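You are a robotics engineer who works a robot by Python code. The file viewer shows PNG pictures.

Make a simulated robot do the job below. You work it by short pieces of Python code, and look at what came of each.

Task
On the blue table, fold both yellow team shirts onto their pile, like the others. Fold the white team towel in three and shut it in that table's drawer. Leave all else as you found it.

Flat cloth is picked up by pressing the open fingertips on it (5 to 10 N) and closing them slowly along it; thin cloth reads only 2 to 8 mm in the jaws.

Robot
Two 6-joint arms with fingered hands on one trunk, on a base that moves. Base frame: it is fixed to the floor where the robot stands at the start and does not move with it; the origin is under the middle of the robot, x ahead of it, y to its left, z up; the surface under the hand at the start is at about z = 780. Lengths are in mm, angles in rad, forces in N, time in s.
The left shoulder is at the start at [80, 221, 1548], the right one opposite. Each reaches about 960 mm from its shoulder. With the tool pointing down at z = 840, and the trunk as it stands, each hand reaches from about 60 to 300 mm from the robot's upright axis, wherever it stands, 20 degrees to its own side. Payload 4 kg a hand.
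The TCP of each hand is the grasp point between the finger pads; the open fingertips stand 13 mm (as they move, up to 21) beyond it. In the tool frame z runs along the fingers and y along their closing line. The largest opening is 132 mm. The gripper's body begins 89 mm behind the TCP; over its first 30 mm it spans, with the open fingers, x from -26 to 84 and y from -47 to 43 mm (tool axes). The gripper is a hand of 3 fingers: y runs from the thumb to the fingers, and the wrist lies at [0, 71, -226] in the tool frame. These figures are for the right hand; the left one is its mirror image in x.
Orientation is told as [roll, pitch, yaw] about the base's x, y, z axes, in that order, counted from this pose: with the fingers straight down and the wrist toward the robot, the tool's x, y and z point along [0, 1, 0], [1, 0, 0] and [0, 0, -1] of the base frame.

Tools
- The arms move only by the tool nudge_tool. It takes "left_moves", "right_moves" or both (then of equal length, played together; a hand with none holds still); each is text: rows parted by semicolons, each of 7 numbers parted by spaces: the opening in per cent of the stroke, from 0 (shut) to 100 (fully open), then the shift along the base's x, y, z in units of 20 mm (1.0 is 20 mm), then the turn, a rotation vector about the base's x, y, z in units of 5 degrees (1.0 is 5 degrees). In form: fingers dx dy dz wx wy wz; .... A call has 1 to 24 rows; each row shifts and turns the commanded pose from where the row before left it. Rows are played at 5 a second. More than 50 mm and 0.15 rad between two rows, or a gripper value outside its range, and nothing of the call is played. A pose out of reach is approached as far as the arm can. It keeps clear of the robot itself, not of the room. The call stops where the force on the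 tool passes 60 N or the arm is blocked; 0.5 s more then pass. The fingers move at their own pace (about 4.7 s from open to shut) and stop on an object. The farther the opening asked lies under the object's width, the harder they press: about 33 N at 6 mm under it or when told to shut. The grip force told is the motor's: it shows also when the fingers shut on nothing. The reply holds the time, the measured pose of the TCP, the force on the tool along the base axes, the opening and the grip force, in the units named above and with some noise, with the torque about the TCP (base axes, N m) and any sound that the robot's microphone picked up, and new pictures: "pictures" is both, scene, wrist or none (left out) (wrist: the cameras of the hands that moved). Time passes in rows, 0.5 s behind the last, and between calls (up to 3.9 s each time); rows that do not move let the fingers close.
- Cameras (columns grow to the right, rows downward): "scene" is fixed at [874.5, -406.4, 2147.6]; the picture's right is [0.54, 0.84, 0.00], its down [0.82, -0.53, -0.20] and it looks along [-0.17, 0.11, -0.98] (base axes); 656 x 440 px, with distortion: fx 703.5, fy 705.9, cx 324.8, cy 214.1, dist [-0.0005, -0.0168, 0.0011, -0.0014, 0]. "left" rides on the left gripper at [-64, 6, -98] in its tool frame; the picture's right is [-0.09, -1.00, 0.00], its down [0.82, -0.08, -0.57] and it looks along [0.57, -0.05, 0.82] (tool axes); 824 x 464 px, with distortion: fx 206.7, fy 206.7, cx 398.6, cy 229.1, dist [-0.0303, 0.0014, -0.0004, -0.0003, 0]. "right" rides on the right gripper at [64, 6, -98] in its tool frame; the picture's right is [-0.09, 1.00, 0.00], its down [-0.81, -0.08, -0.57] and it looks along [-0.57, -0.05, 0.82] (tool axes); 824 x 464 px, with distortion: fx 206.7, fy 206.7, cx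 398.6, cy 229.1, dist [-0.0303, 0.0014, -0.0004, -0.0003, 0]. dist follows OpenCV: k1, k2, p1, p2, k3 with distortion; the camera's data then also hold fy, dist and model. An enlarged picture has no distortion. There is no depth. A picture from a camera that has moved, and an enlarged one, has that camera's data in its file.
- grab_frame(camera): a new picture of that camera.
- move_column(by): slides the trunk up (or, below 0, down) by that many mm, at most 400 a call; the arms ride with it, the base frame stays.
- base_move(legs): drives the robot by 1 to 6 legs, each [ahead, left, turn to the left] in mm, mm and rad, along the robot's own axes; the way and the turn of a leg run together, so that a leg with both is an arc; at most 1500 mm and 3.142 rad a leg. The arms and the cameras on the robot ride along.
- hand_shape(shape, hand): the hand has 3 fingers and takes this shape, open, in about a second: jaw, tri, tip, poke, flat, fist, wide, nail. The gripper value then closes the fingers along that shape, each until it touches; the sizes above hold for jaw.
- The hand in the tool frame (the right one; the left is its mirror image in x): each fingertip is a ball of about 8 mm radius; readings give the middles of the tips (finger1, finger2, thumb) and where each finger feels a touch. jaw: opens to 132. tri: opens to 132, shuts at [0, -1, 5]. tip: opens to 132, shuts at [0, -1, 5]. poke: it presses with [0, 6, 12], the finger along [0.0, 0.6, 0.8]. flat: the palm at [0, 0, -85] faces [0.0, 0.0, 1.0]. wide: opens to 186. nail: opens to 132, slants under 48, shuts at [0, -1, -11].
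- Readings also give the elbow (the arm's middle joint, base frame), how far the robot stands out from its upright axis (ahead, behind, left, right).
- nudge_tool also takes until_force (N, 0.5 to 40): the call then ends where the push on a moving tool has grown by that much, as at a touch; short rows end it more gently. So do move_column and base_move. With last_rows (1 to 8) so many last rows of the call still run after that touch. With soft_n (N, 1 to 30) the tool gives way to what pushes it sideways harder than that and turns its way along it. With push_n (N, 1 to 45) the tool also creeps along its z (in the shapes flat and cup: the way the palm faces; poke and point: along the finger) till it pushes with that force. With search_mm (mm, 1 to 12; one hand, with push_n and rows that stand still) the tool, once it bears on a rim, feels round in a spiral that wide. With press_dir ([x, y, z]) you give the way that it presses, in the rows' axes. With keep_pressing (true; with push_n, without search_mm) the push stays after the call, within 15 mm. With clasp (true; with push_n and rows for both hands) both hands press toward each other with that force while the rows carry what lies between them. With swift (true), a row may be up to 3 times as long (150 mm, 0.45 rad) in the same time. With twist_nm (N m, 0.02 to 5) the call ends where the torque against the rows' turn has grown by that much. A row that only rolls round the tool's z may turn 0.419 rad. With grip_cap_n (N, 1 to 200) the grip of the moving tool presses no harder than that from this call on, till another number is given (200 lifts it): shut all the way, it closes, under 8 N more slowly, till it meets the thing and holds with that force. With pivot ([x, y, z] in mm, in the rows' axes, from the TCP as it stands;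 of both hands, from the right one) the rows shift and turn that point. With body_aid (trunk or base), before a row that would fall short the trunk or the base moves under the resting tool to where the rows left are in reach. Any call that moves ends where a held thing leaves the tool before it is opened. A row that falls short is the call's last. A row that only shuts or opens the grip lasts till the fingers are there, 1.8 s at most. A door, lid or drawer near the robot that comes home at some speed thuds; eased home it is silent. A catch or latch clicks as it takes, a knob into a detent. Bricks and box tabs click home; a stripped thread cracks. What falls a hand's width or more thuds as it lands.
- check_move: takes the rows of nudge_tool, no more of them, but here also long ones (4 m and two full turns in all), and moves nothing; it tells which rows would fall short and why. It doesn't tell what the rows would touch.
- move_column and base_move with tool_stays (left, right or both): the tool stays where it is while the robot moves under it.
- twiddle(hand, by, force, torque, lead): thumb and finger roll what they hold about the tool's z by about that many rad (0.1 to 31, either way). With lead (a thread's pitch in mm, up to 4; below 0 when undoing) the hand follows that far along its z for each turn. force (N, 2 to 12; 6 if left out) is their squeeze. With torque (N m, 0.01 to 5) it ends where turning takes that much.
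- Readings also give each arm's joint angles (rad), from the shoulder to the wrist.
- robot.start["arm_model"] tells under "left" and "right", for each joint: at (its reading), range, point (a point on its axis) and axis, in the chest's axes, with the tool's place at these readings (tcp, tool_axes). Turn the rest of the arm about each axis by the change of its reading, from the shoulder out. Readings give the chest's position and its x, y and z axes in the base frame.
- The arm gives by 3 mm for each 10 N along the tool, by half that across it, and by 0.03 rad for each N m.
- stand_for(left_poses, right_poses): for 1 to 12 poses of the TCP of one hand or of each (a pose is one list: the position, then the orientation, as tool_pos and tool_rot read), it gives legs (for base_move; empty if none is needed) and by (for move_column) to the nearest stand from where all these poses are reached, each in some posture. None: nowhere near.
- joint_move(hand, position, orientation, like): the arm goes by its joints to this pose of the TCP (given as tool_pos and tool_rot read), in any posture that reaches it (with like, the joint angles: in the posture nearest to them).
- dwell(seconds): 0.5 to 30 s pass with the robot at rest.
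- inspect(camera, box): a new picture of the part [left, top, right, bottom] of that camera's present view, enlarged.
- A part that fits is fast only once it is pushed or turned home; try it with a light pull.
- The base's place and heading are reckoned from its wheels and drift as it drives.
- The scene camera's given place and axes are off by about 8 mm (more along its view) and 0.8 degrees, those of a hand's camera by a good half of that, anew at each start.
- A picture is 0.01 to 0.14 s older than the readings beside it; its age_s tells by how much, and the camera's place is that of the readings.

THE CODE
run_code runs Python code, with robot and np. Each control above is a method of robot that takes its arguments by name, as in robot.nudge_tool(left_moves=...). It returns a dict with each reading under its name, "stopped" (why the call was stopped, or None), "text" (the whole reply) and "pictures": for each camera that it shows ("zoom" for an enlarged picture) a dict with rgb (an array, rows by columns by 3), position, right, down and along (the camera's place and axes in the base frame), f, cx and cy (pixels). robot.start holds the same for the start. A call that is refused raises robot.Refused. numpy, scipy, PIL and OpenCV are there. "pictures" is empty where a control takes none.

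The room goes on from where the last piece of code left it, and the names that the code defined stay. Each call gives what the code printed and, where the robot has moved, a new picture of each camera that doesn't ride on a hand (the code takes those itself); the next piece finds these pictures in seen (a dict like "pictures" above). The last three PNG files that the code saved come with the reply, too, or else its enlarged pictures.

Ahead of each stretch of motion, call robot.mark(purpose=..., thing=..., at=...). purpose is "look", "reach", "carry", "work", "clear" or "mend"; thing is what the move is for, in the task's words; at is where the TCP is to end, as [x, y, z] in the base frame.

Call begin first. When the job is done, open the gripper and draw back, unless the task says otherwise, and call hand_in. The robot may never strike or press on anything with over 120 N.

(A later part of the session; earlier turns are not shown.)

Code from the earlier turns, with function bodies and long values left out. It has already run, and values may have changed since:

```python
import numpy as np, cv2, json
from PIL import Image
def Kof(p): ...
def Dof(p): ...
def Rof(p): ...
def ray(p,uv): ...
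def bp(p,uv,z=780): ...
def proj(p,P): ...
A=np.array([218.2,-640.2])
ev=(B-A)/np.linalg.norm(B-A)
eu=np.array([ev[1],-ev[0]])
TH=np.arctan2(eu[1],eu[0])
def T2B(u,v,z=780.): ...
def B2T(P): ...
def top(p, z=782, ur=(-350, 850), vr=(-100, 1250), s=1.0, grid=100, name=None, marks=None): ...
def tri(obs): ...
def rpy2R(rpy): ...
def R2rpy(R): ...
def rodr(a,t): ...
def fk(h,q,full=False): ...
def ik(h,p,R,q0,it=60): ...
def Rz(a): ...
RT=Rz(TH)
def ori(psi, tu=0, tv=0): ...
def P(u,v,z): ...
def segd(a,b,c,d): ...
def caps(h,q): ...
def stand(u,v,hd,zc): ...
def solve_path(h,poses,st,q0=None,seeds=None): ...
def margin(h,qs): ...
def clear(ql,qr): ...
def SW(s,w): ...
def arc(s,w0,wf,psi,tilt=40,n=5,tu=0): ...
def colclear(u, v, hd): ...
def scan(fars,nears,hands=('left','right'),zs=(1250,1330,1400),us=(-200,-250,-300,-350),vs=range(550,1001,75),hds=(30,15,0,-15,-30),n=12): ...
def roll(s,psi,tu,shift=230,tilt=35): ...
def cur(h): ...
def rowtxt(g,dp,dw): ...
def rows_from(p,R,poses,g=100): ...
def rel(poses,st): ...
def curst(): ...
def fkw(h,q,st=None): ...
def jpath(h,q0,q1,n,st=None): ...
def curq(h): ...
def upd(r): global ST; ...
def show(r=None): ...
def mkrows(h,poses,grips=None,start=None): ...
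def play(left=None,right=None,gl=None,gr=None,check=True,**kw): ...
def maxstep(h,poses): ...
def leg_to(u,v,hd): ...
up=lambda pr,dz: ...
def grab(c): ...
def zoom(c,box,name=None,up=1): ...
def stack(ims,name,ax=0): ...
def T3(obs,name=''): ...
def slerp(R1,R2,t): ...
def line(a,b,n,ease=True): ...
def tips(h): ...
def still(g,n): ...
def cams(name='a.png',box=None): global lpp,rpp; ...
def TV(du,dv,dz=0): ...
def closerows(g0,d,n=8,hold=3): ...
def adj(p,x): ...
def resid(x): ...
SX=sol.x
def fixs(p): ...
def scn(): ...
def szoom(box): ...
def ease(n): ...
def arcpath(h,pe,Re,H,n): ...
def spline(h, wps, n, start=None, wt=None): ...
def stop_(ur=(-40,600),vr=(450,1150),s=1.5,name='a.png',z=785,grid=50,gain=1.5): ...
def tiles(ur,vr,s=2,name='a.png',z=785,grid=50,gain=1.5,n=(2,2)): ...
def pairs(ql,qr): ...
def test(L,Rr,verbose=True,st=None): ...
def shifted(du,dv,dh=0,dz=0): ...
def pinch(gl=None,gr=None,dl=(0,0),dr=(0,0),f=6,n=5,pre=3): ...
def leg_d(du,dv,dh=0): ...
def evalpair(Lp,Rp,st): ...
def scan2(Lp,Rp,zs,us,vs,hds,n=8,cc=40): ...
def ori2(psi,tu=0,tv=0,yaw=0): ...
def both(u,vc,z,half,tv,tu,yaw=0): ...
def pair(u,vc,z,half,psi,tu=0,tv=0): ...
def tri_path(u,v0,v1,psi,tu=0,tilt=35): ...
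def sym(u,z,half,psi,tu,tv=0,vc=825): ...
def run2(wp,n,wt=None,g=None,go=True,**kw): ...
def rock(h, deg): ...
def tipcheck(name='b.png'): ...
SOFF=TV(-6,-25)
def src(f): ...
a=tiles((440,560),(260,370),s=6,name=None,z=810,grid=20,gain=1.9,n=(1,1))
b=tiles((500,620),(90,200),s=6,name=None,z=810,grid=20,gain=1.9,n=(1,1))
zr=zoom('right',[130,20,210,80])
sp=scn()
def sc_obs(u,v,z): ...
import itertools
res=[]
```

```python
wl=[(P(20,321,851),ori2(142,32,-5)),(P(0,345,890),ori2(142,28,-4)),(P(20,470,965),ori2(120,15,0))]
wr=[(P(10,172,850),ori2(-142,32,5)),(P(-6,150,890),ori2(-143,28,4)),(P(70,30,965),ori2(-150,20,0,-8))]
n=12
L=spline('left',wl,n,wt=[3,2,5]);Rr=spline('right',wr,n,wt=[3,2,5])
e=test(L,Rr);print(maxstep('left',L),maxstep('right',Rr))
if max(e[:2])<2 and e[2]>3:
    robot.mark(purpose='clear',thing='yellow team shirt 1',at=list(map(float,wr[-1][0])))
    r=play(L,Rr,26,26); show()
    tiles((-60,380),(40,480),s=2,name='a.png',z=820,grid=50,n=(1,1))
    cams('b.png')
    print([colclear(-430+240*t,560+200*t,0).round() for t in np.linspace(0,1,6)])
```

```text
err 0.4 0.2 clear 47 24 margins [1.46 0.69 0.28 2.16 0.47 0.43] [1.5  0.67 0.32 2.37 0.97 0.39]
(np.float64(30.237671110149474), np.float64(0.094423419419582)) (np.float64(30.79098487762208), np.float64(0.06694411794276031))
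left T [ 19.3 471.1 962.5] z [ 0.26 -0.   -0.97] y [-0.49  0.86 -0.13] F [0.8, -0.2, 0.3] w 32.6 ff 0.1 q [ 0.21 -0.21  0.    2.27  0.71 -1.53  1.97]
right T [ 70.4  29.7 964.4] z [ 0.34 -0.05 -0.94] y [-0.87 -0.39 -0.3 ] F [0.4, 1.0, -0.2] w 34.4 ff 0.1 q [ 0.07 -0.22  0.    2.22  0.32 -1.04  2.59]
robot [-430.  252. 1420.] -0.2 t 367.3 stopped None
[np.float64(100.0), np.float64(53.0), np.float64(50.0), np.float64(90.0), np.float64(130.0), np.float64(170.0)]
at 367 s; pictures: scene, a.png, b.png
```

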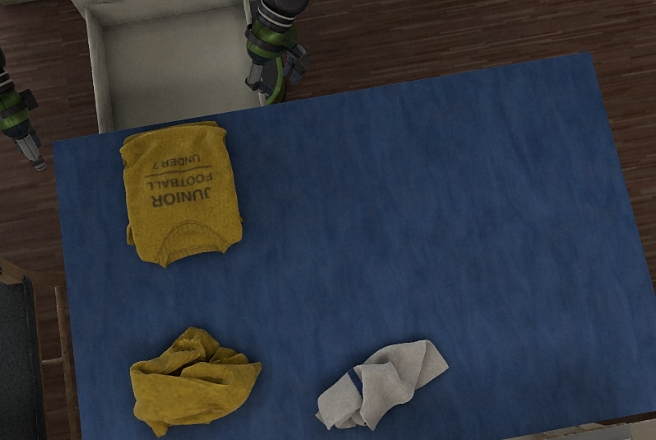

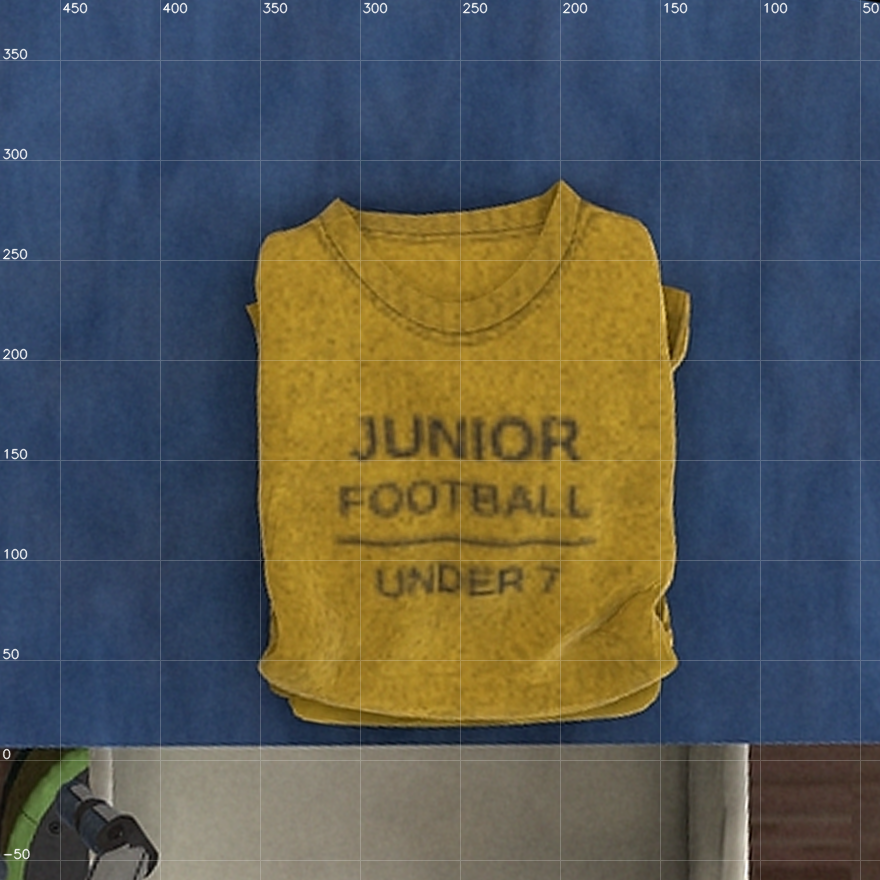

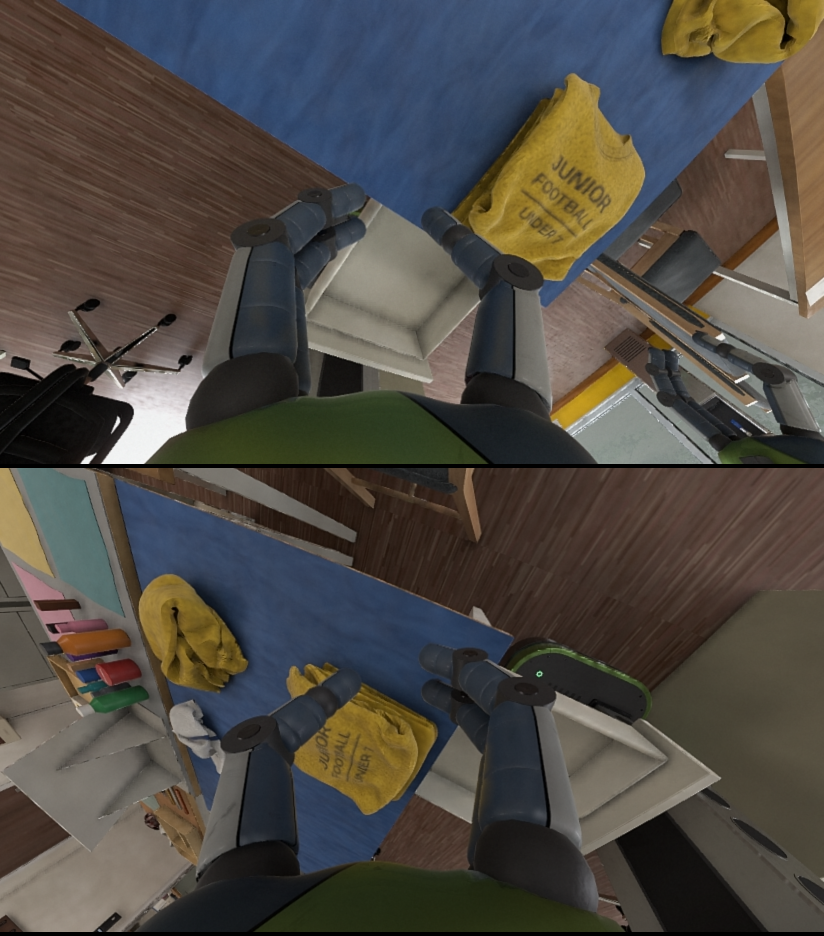

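```python
zoom('left',[430,60,670,290],'a.png'); zoom('right',[270,180,460,360],'b.png')
zoom('right',[110,90,290,240],'c.png')
```

```text
at 367 s; pictures: a.png, b.png, c.png
```

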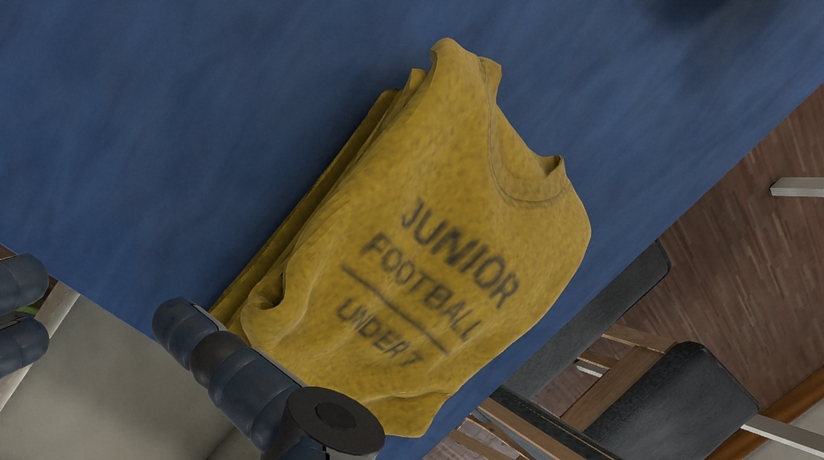

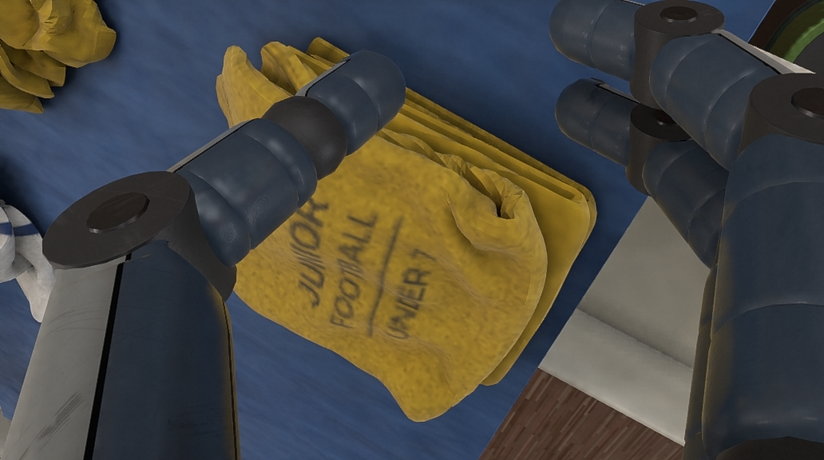

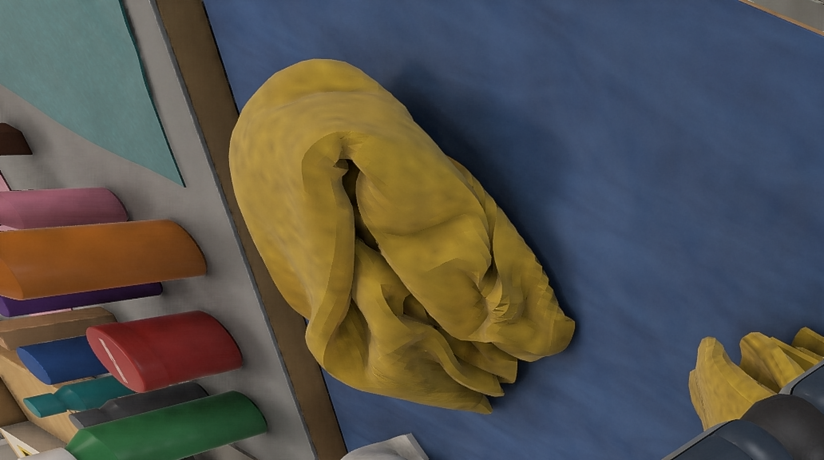

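```python
l1=leg_to(-428,585,0)
l2=[238.,175.,0.]
print(l1,[colclear(-428+238*t,585+175*t,0).round() for t in np.linspace(0,1,8)])
robot.mark(purpose='reach',thing='yellow team shirt 2',at=list(map(float,P(497,335,805))))
r=upd(robot.base_move(legs=[l1,l2])); show(r)
cams('b.png')
tiles((-380,760),(-50,1180),s=0.8,name='c.png',z=785,grid=100,n=(2,2))
```

```text
[1.7806027771838446, 333.3269948767033, 0.0037091053928416384] [np.float64(98.0), np.float64(67.0), np.float64(54.0), np.float64(70.0), np.float64(95.0), np.float64(120.0), np.float64(145.0), np.float64(170.0)]
left T [270.5 971.9 962.7] z [ 0.26 -0.   -0.96] y [-0.48  0.87 -0.13] F [0.6, 0.3, 0.4] w 32.6 ff 0.1 q [ 0.21 -0.21  0.    2.27  0.71 -1.53  1.97]
right T [316.4 529.8 964.5] z [ 0.34 -0.05 -0.94] y [-0.88 -0.38 -0.3 ] F [0.0, 0.8, -0.2] w 34.4 ff 0.1 q [ 0.07 -0.22  0.    2.23  0.32 -1.04  2.59]
robot [-180.  764. 1420.] -1.0 t 371.9 stopped None
   stops so far 1
at 372 s; pictures: scene, b.png, c.png
```

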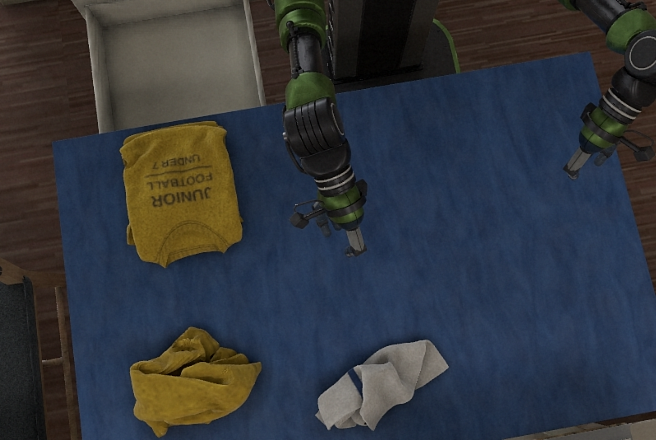

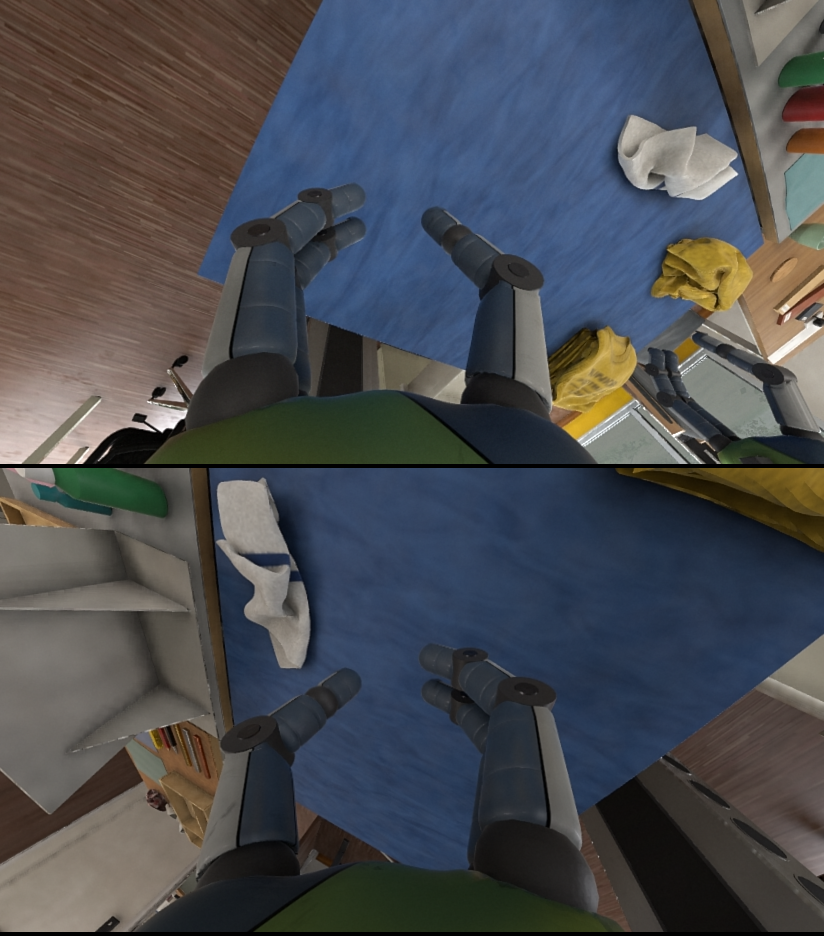

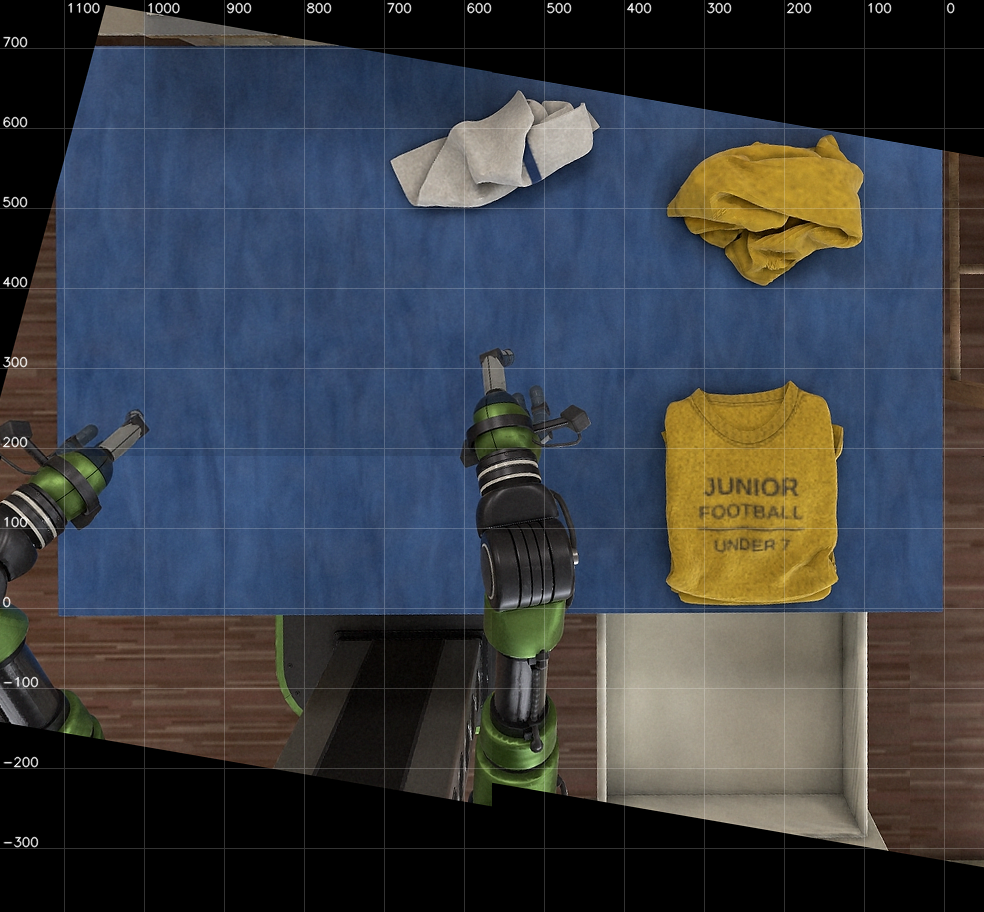

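```python
def cmp3(ur,vr,s,z,name='a.png',hs=('left','right'),grid=50):
    ims=[tiles(ur,vr,s,None,z,grid,n=(1,1))]
    for h in hs:
        p=grab(h); cs=np.array([T2B(u,v,z) for u in ur for v in vr]); uv=proj(p,cs)
        box=[max(0,uv[:,0].min()),max(0,uv[:,1].min()),min(824,uv[:,0].max()),min(464,uv[:,1].max())]
        try: p=zoom(h,box)
        except Exception as e: print(e)
        p['rgb']=np.clip(p['rgb'].astype(float)*1.4,0,255).astype(np.uint8)
        ims.append(top(p,z=z,ur=ur,vr=vr,s=s,grid=grid)[:ims[0].shape[0],:ims[0].shape[1]])
    Image.fromarray(np.concatenate(ims,1 if ims[0].shape[1]<=ims[0].shape[0]*1.2 else 0)).save(name)
cmp3((460,660),(580,760),2.5,786)
print(B2T(bp(lpp,[(199,273)],781.5)))
def tipcheck(name='b.png'):
    out=[]
    for h in('left','right'):
        t=np.array([T2B(*x) for x in tips(h)]); uv=proj(scn(),t); c=uv.mean(0)
        p=szoom([c[0]-40,c[1]-40,c[0]+40,c[1]+40]); im=np.ascontiguousarray(np.clip(p['rgb']*1.8,0,255).astype(np.uint8))
        for q in proj(p,t): cv2.circle(im,(int(q[0]),int(q[1])),int(8*p['f']/1250),(255,0,0),1,cv2.LINE_AA)
        out.append(im[:440])
    Image.fromarray(np.concatenate(out,1)).save(name)
tipcheck()
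```

```text
[[  12.29 1120.73  781.5 ]]
at 372 s; pictures: a.png, b.png
```

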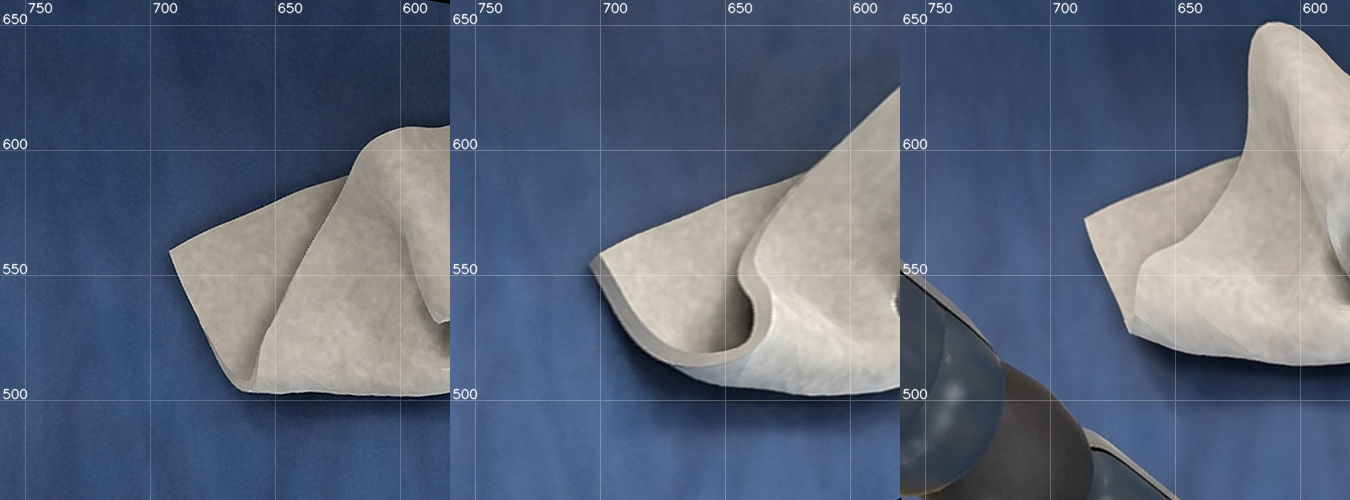

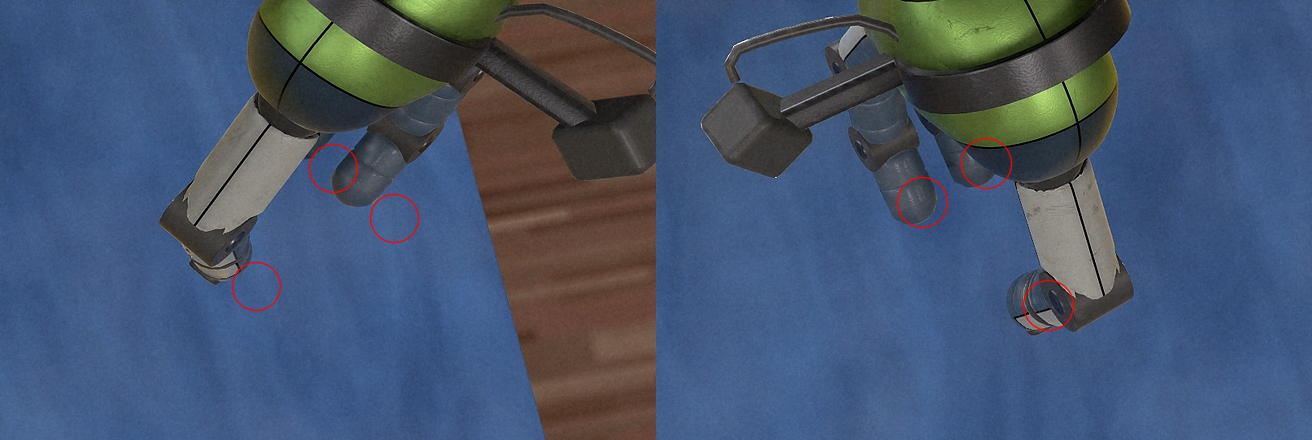

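```python
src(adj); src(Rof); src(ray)
print(A,eu,ev,TH,RT,SX)
A0,eu0,ev0,TH0,RT0=A.copy(),eu.copy(),ev.copy(),TH,RT.copy()
SOFF0=SOFF.copy()
DR=np.eye(3);DT=np.zeros(3)
def fixs(p):
    q=adj(p,SX); q['position']=DR@(np.array(q['position'])+SOFF0)+DT
    for k in('right','down','along'): q[k]=DR@np.array(q[k])
    return q
def drift(du,dv,dth,piv):
    # things are really (in the reckoned frame) shifted by du,dv at piv and turned by dth (deg) from where my table frame has them
    global DR,DT,A,eu,ev,TH,RT
    c=T2B(piv[0],piv[1],0); Q=Rz(np.radians(dth)); t=c-Q@c+TV(du,dv)
    DR=Q@DR; DT=Q@DT+t
    A=(DR@np.r_[A0,0]+DT)[:2]; eu=(DR@np.r_[eu0,0])[:2]; ev=(DR@np.r_[ev0,0])[:2]
    RT=DR@RT0; TH=TH0+np.arctan2(DR[1,0],DR[0,0])
def tipzoom(h):
    t=np.array([T2B(*x) for x in tips(h)]); c=proj(scn(),t).mean(0)
    return szoom([c[0]-40,c[1]-40,c[0]+40,c[1]+40])
for h,uv,i in [('left',(356,182),0),('right',(913-656,199),0),('right',(1032-656,302),2),('left',(226,255),2)]:
    t=tips(h)[i]; s_=B2T(bp(tipzoom(h),[uv],t[2]))[0]; print(h,i,t.round(1),(t-s_).round(1))
```

```text
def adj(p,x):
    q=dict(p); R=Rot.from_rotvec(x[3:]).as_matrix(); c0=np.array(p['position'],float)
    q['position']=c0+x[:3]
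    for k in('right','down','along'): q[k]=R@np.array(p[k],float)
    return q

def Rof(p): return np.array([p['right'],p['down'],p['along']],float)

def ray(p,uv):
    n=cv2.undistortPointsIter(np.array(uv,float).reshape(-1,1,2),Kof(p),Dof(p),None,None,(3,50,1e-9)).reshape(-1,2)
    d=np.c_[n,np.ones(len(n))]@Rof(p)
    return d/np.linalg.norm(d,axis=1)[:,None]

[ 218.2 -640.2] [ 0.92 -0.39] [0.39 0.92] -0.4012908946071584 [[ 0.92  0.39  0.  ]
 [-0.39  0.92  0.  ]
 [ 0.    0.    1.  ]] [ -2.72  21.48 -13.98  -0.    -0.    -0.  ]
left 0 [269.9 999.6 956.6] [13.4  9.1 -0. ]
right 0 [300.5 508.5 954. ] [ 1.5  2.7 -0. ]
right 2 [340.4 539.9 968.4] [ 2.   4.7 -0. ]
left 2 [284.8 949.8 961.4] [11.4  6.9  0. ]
at 372 s; pictures: 595_zoom.png, 597_zoom.png, 599_zoom.png
```

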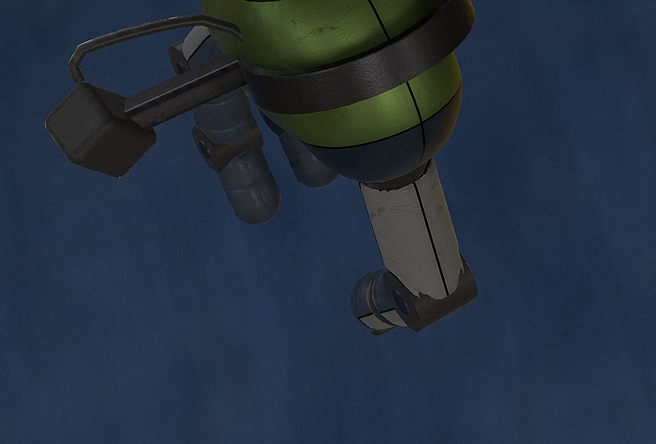

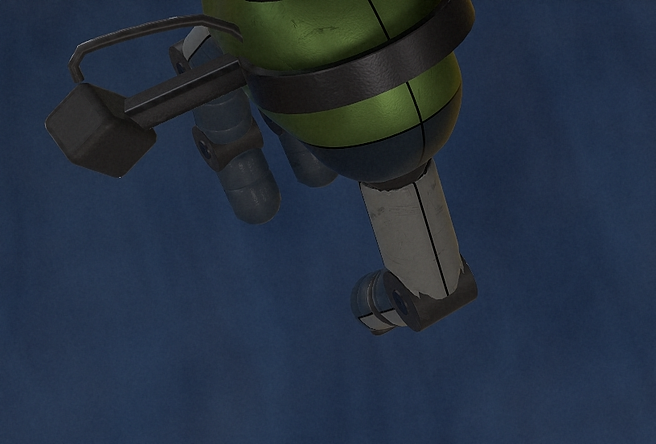

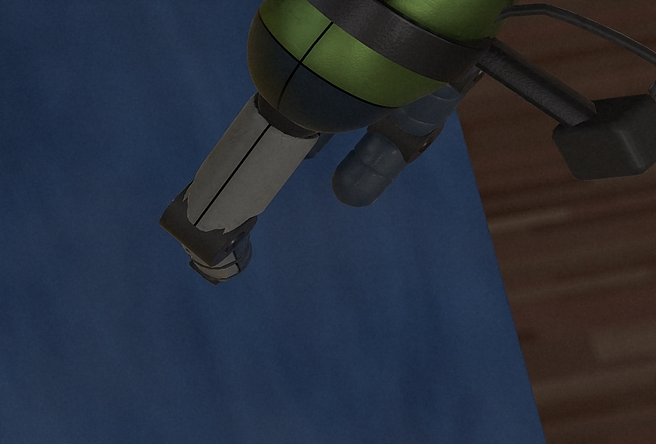

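```python
drift(7,5.8,-1.35,(300,750))
show()
Rg=ori2(-155,18,0,-8)
G=P(499,334,806)
pre=(G-Rg[:,2]*70,Rg)
Rr=spline('right',[pre],9)
e=test(None,Rr); test(None,Rr+line(pre,(G,Rg),3)); print(maxstep('right',Rr))
if max(e[:2])<2:
    r=play(None,Rr,None,34); show()
    tiles((400,640),(180,460),s=3,name='a.png',z=795,grid=50,gain=1.7,n=(1,1))
    zoom('right',[200,40,620,330],'b.png')
```

```text
left T [258.4 965.1 962.7] z [ 0.26  0.   -0.96] y [-0.5   0.86 -0.13] F [0.6, 0.3, 0.4] w 32.6 ff 0.1 q [ 0.21 -0.21  0.    2.27  0.71 -1.53  1.97]
right T [314.7 524.3 964.5] z [ 0.34 -0.04 -0.94] y [-0.87 -0.4  -0.3 ] F [0.0, 0.8, -0.2] w 34.4 ff 0.1 q [ 0.07 -0.22  0.    2.23  0.32 -1.04  2.59]
robot [-187.  747. 1420.] 0.3 t 371.9 stopped None
err 0 0.0 clear 300 25 margins [1.65 0.94 0.3  2.15 0.48 1.03] [1.45 0.97 0.4  2.2  0.97 0.45]
err 0 0.1 clear 300 25 margins [1.65 0.94 0.3  2.15 0.48 1.03] [1.45 0.97 0.4  2.04 0.97 0.45]
(np.float64(37.67937668829108), np.float64(0.016103179493602494))
left T [258.7 964.9 962.5] z [ 0.26  0.   -0.96] y [-0.5   0.86 -0.13] F [0.7, 0.2, -0.2] w 32.6 ff 0.1 q [ 0.21 -0.21  0.    2.27  0.71 -1.53  1.97]
right T [477.6 337.  872.4] z [ 0.31 -0.05 -0.95] y [-0.91 -0.3  -0.28] F [-0.3, 0.5, -0.3] w 44.3 ff 0.2 q [ 0.42  0.29  0.    1.38  0.66 -0.89  2.16]
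robot [-187.  747. 1420.] 0.3 t 374.4 stopped None
at 374 s; pictures: scene, a.png, b.png
```

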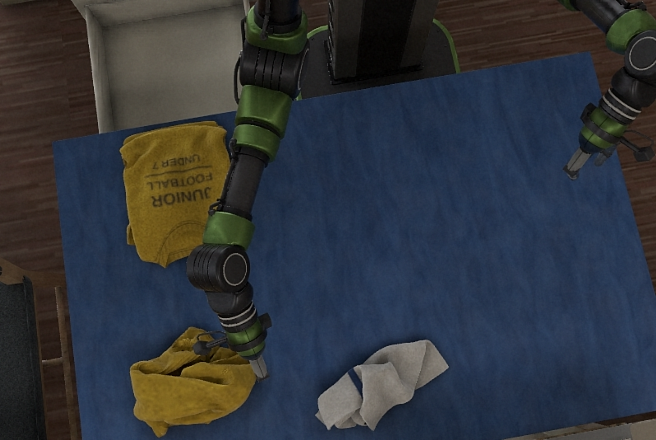

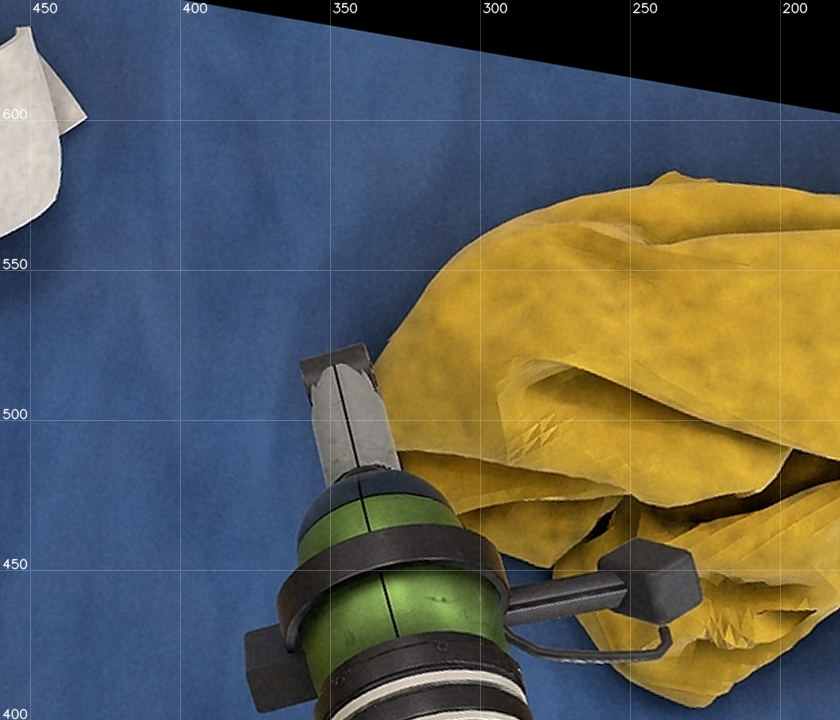

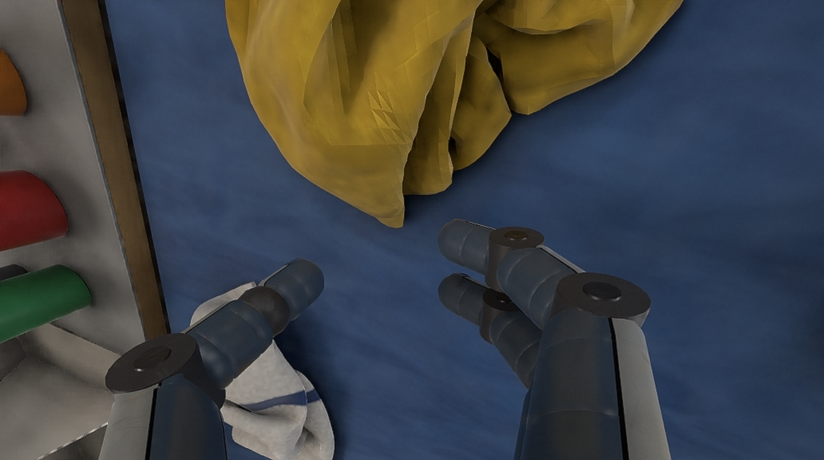

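```python
zr=zoom('right',[200,40,620,330])
sp=scn()
T3([sc_obs(490,348,810),(zr,(402,226))],'tip1')
T3([sc_obs(504,349,810),(zr,(385,225))],'tip1b')
T3([sc_obs(469,315,810),(zr,(450,186))],'tip2')
print(B2T(bp(zr,[(402,226),(385,225),(450,186),(410,195)],790)))
zoom('left',[640,225,760,320],'a.png')
```

```text
tip1 [494.1 343.3 780.4] [4.7 4.7]
tip1b [506.7 345.1 781.6] [2.8 2.8]
tip2 [472.2 310.8 784.7] [3.9 3.9]
[[496.4  338.15 790.  ]
 [507.   340.79 790.  ]
 [475.43 308.5  790.  ]
 [496.08 319.22 790.  ]]
at 374 s; pictures: a.png
```

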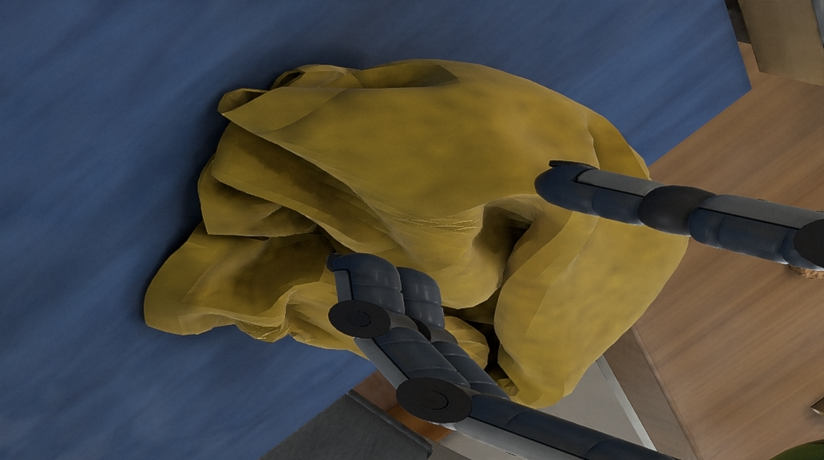

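```python
for tu in (4,8,12):
    Rg=ori2(-186,tu,0,0); G=P(503,330,803)
    Rr=line(cur('right'),(G,Rg),6); print(tu); e=test(None,Rr)
Rg=ori2(-186,6,0,0); Rr=line(cur('right'),(G,Rg),6); e=test(None,Rr); print(maxstep('right',Rr))
if max(e[:2])<2:
    r=play(None,Rr,None,28); show(); print(tips('right'))
    zoom('right',[250,100,560,330],'b.png')
    zoom('left',[640,225,760,320],'a.png')
```

```text
4
err 0 0.0 clear 312 25 margins [1.65 0.94 0.3  2.15 0.48 1.03] [1.46 1.47 0.82 2.24 1.16 0.25]
8
err 0 0.0 clear 312 25 margins [1.65 0.94 0.3  2.15 0.48 1.03] [1.46 1.47 0.88 2.23 1.16 0.29]
12
err 0 0.0 clear 312 25 margins [1.65 0.94 0.3  2.15 0.48 1.03] [1.45 1.47 0.93 2.22 1.17 0.35]
err 0 0.0 clear 312 25 margins [1.65 0.94 0.3  2.15 0.48 1.03] [1.46 1.47 0.85 2.24 1.16 0.27]
(np.float64(15.46799927185956), np.float64(0.09533212646390607))
left T [258.8 964.9 962.5] z [ 0.26  0.   -0.97] y [-0.5   0.86 -0.13] F [0.8, 0.5, -0.2] w 32.6 ff 0.1 q [ 0.21 -0.22  0.    2.27  0.71 -1.53  1.97]
right T [503.2 329.8 802.4] z [ 0.1   0.01 -0.99] y [-0.99  0.11 -0.1 ] F [0.2, 0.2, 0.2] w 35.8 ff 0.0 q [ 0.36  0.5   0.    0.92  0.3  -0.66  2.74]
robot [-187.  747. 1420.] 0.3 t 376.3 stopped None
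[[475.83 320.74 793.78]
 [479.54 344.95 795.46]
 [530.37 327.16 801.35]]
at 376 s; pictures: scene, b.png, a.png
```

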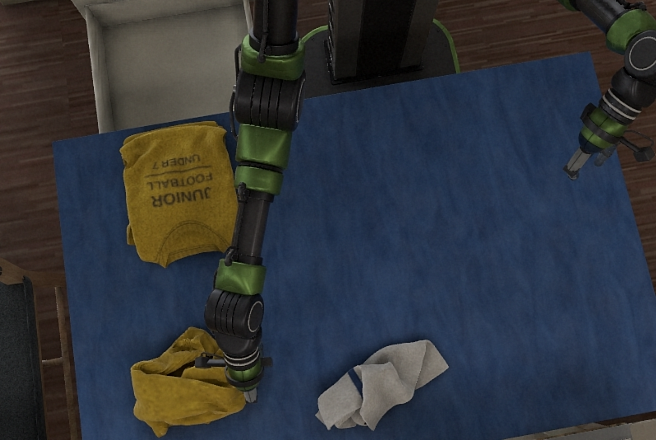

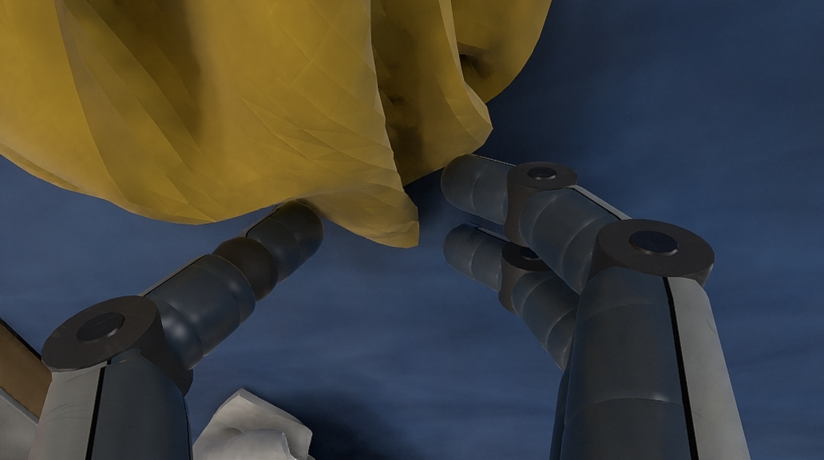

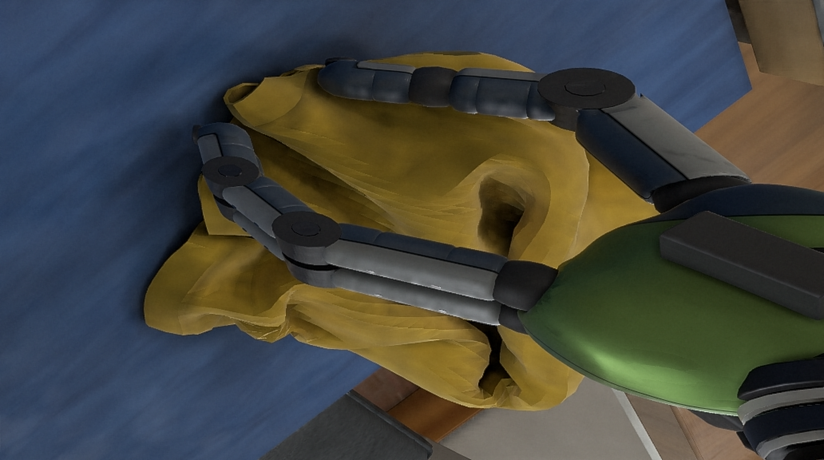

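```python
r=pinch(gr=28,f=4,n=5,pre=2); show(); print(tips('right'))
zoom('right',[250,100,560,330],'b.png')
zoom('left',[640,225,760,320],'a.png')
```

```text
left T [258.7 965.2 962.4] z [ 0.26  0.   -0.97] y [-0.5   0.86 -0.13] F [0.9, 0.5, -0.1] w 32.6 ff 0.0 q [ 0.21 -0.21  0.    2.27  0.71 -1.53  1.97]
right T [504.6 329.5 793.5] z [ 0.1   0.   -0.99] y [-0.99  0.11 -0.1 ] F [-1.4, 0.8, 4.3] w 10.3 ff 32.8 q [ 0.36  0.52  0.    0.86  0.32 -0.62  2.72]
robot [-187.  747. 1420.] 0.3 t 380.7 stopped None
[[496.08 318.49 790.75]
 [500.07 341.99 791.58]
 [509.63 329.64 794.63]]
at 381 s; pictures: scene, b.png, a.png
```

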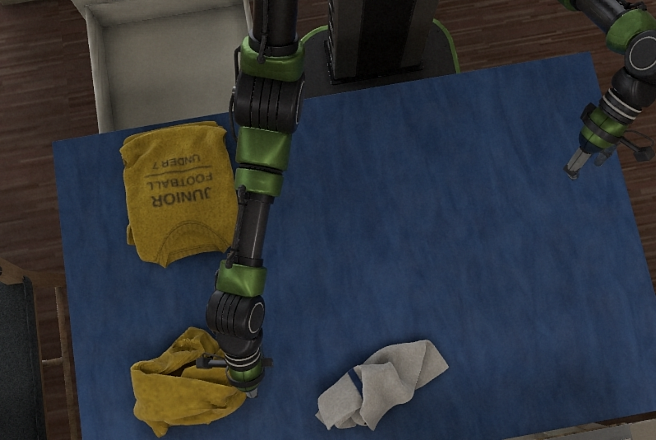

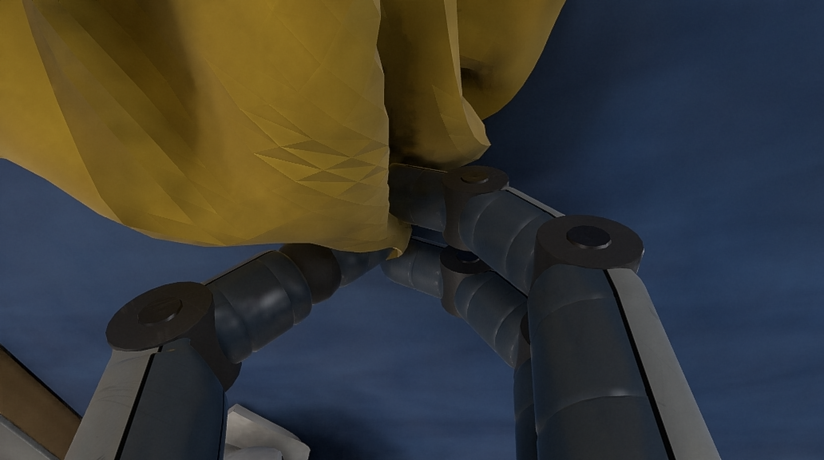

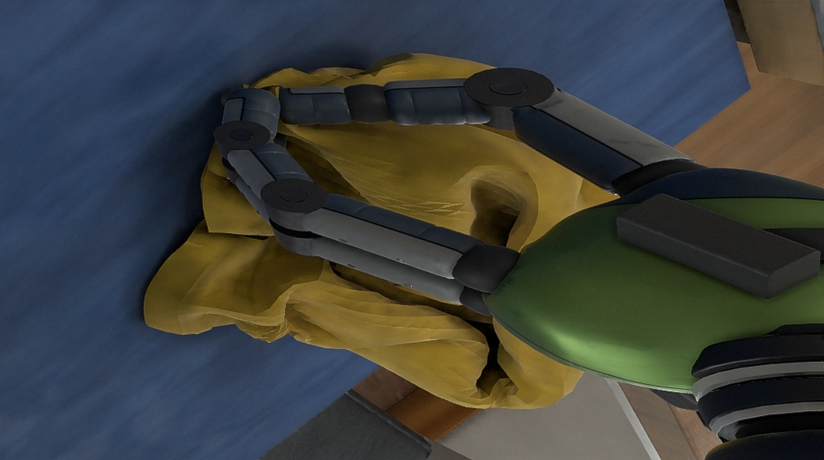

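```python
wr=[(P(495,338,950),ori2(-180,15,0,0)),(P(455,400,1200),ori2(-170,45,0,3)),(P(405,560,1395),ori2(-160,66,0,10)),(P(370,720,1440),ori2(-155,72,0,20))]
Rr=spline('right',wr,24); e=test(None,Rr); print(maxstep('right',Rr))
if max(e[:2])<2 and e[2]>3 and maxstep('right',Rr)[0]<50:
    robot.mark(purpose='carry',thing='yellow team shirt 2',at=list(map(float,wr[-1][0])))
    r=play(None,Rr,None,0); show()
    cams('b.png')
```

```text
err 0 0.0 clear 279 25 margins [1.65 0.94 0.3  2.15 0.48 1.03] [1.46 1.43 0.   2.21 0.81 0.27]
(np.float64(46.85767320151632), np.float64(0.09215341656778604))
right hand would fall short: row 20, 21 (row 20: joint 3 at its end (1 is at the shoulder); short by 22.0 mm and 0.035 rad; another posture of the arm reaches the last pose; with body_aid the robot looks for a place from which the rows are in reach)
right fingertips at the last pose, as now bent (base frame): [[848.0, -134.0, 1436.0], [847.0, -111.0, 1428.0], [849.0, -118.0, 1443.0]]
Traceback (most recent call last):
  File "code124", line 5, in <module>
    r=play(None,Rr,None,0); show()
  File "code12", line 31, in play
    print(c['text']); raise RuntimeError('short')
                      ^^^^^^^^^^^^^^^^^^^^^^^^^^^
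RuntimeError: short
at 381 s; pictures: scene
```

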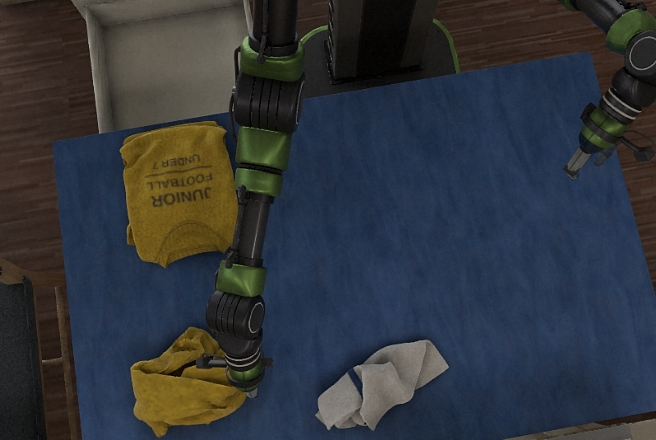

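```python
best=[]
for tu,yaw,u in itertools.product((50,60,70),(20,35,50),(370,410)):
    wr=[(P(495,338,950),ori2(-180,15,0,0)),(P(465,400,1200),ori2(-170,tu*.6,0,yaw*.25)),(P(440,560,1395),ori2(-160,tu*.9,0,yaw*.6)),(P(u,740,1440),ori2(-155,tu,0,yaw))]
    Rr=spline('right',wr,24); q,w=solve_path('right',Rr,curst(),curq('right'))
    print(tu,yaw,u,round(w,1),margin('right',q).round(2),q[-1].round(2))
```

```text
50 20 370 0.0 [1.48 1.34 0.16 2.29 0.31 0.14] [-0.37  0.82  0.    2.4   0.25 -1.7   2.83]
50 20 410 0.0 [1.48 1.34 0.25 2.29 0.38 0.15] [-0.33  0.83  0.    2.29  0.29 -1.6   2.81]
50 35 370 0.0 [1.47 1.34 0.21 2.1  0.36 0.16] [-0.2   0.82  0.    2.35  0.68 -1.64  2.83]
50 35 410 0.0 [1.47 1.33 0.31 2.11 0.41 0.19] [-0.18  0.84  0.    2.23  0.7  -1.56  2.77]
50 50 370 0.0 [1.46 1.33 0.33 1.8  0.42 0.24] [-0.08  0.84  0.    2.24  1.06 -1.58  2.75]
50 50 410 0.0 [1.46 1.3  0.39 1.8  0.42 0.26] [-0.07  0.86  0.    2.11  1.07 -1.53  2.66]
60 20 370 0.0 [1.47 1.47 0.08 2.25 0.53 0.2 ] [-0.37  0.69  0.    2.48  0.25 -1.47  2.77]
60 20 410 0.0 [1.47 1.46 0.18 2.25 0.58 0.21] [-0.33  0.7   0.    2.37  0.29 -1.38  2.74]
60 35 370 0.0 [1.46 1.47 0.14 2.07 0.57 0.24] [-0.19  0.69  0.    2.42  0.7  -1.43  2.75]
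60 35 410 0.0 [1.46 1.45 0.24 2.07 0.59 0.27] [-0.17  0.72  0.    2.3   0.73 -1.36  2.68]
60 50 370 0.0 [1.43 1.44 0.27 1.76 0.58 0.28] [-0.06  0.72  0.    2.3   1.1  -1.39  2.65]
60 50 410 0.0 [1.43 1.42 0.34 1.73 0.58 0.28] [-0.05  0.75  0.    2.17  1.13 -1.35  2.56]
70 20 370 0.0 [1.46 1.47 0.04 2.19 0.78 0.28] [-0.37  0.54  0.    2.52  0.26 -1.21  2.7 ]
70 20 410 0.0 [1.46 1.47 0.13 2.19 0.79 0.28] [-0.33  0.57  0.    2.41  0.32 -1.13  2.66]
70 35 370 0.0 [1.44 1.48 0.1  2.01 0.77 0.28] [-0.18  0.56  0.    2.46  0.74 -1.19  2.63]
70 35 410 0.0 [1.44 1.48 0.2  2.01 0.76 0.28] [-0.16  0.59  0.    2.34  0.79 -1.13  2.56]
70 50 370 0.0 [1.41 1.49 0.23 1.68 0.74 0.28] [-0.04  0.59  0.    2.33  1.18 -1.19  2.51]
70 50 410 0.0 [1.41 1.49 0.3  1.65 0.73 0.28] [-0.04  0.64  0.    2.2   1.22 -1.16  2.42]
at 381 s; pictures: none, as the robot has not moved
```

```python
tu,yaw,u=62,50,375
wr=[(P(495,338,950),ori2(-180,15,0,0)),(P(465,400,1200),ori2(-170,tu*.6,0,yaw*.25)),(P(440,560,1395),ori2(-160,tu*.9,0,yaw*.6)),(P(u,740,1440),ori2(-155,tu,0,yaw))]
Rr=spline('right',wr,24); e=test(None,Rr); print(maxstep('right',Rr))
if max(e[:2])<2 and e[2]>3 and maxstep('right',Rr)[0]<50:
    robot.mark(purpose='carry',thing='yellow team shirt 2',at=list(map(float,wr[-1][0])))
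    r=play(None,Rr,None,0); show()
    robot.dwell(seconds=0.8)
    cams('b.png')
```

```text
err 0 0.0 clear 311 25 margins [1.65 0.94 0.3  2.15 0.48 1.03] [1.43 1.46 0.27 1.74 0.61 0.28]
(np.float64(48.60318578484415), np.float64(0.09750235011579576))
left T [259.  965.4 962.2] z [ 0.26  0.   -0.97] y [-0.5   0.86 -0.13] F [1.3, 0.0, 0.2] w 32.6 ff 0.1 q [ 0.21 -0.21  0.    2.27  0.71 -1.53  1.97]
right T [ 375.6  740.5 1438.4] z [ 0.57  0.67 -0.47] y [ 0.05 -0.6  -0.8 ] F [1.0, 2.0, -4.5] w 9.5 ff 33.2 q [-0.06  0.69  0.    2.31  1.11 -1.35  2.63]
robot [-187.  747. 1420.] 0.3 t 386.7 stopped None
at 390 s; pictures: scene, b.png
```

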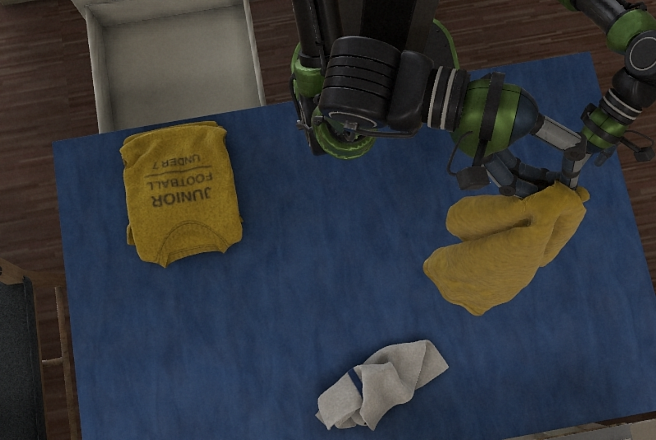

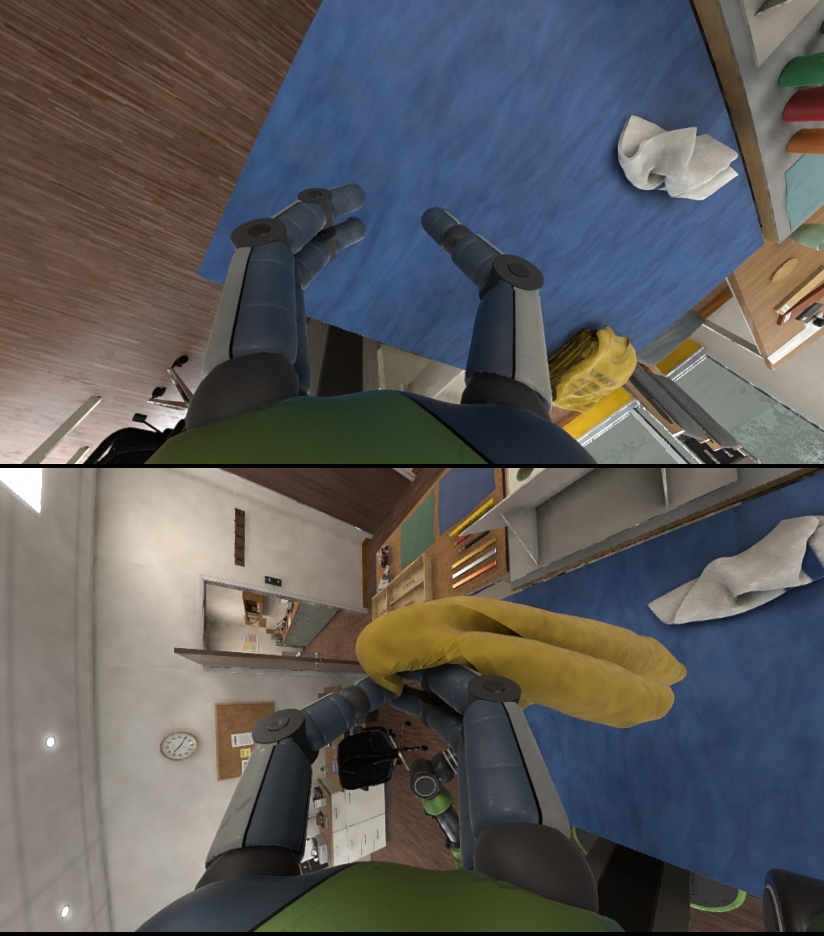

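```python
def zz(c,box,name,gain=1.6):
    p=szoom(box) if c=='scene' else zoom(c,box)
    Image.fromarray(np.clip(p['rgb'].astype(float)*gain,0,255).astype(np.uint8)).save(name); return p
zs=zz('scene',[400,160,620,330],'a.png',1.8)
zr=zz('right',[340,100,720,300],'b.png')
print(zs['rgb'].shape,zr['rgb'].shape)
```

```text
(444, 656, 3) (460, 824, 3)
at 390 s; pictures: a.png, b.png
```

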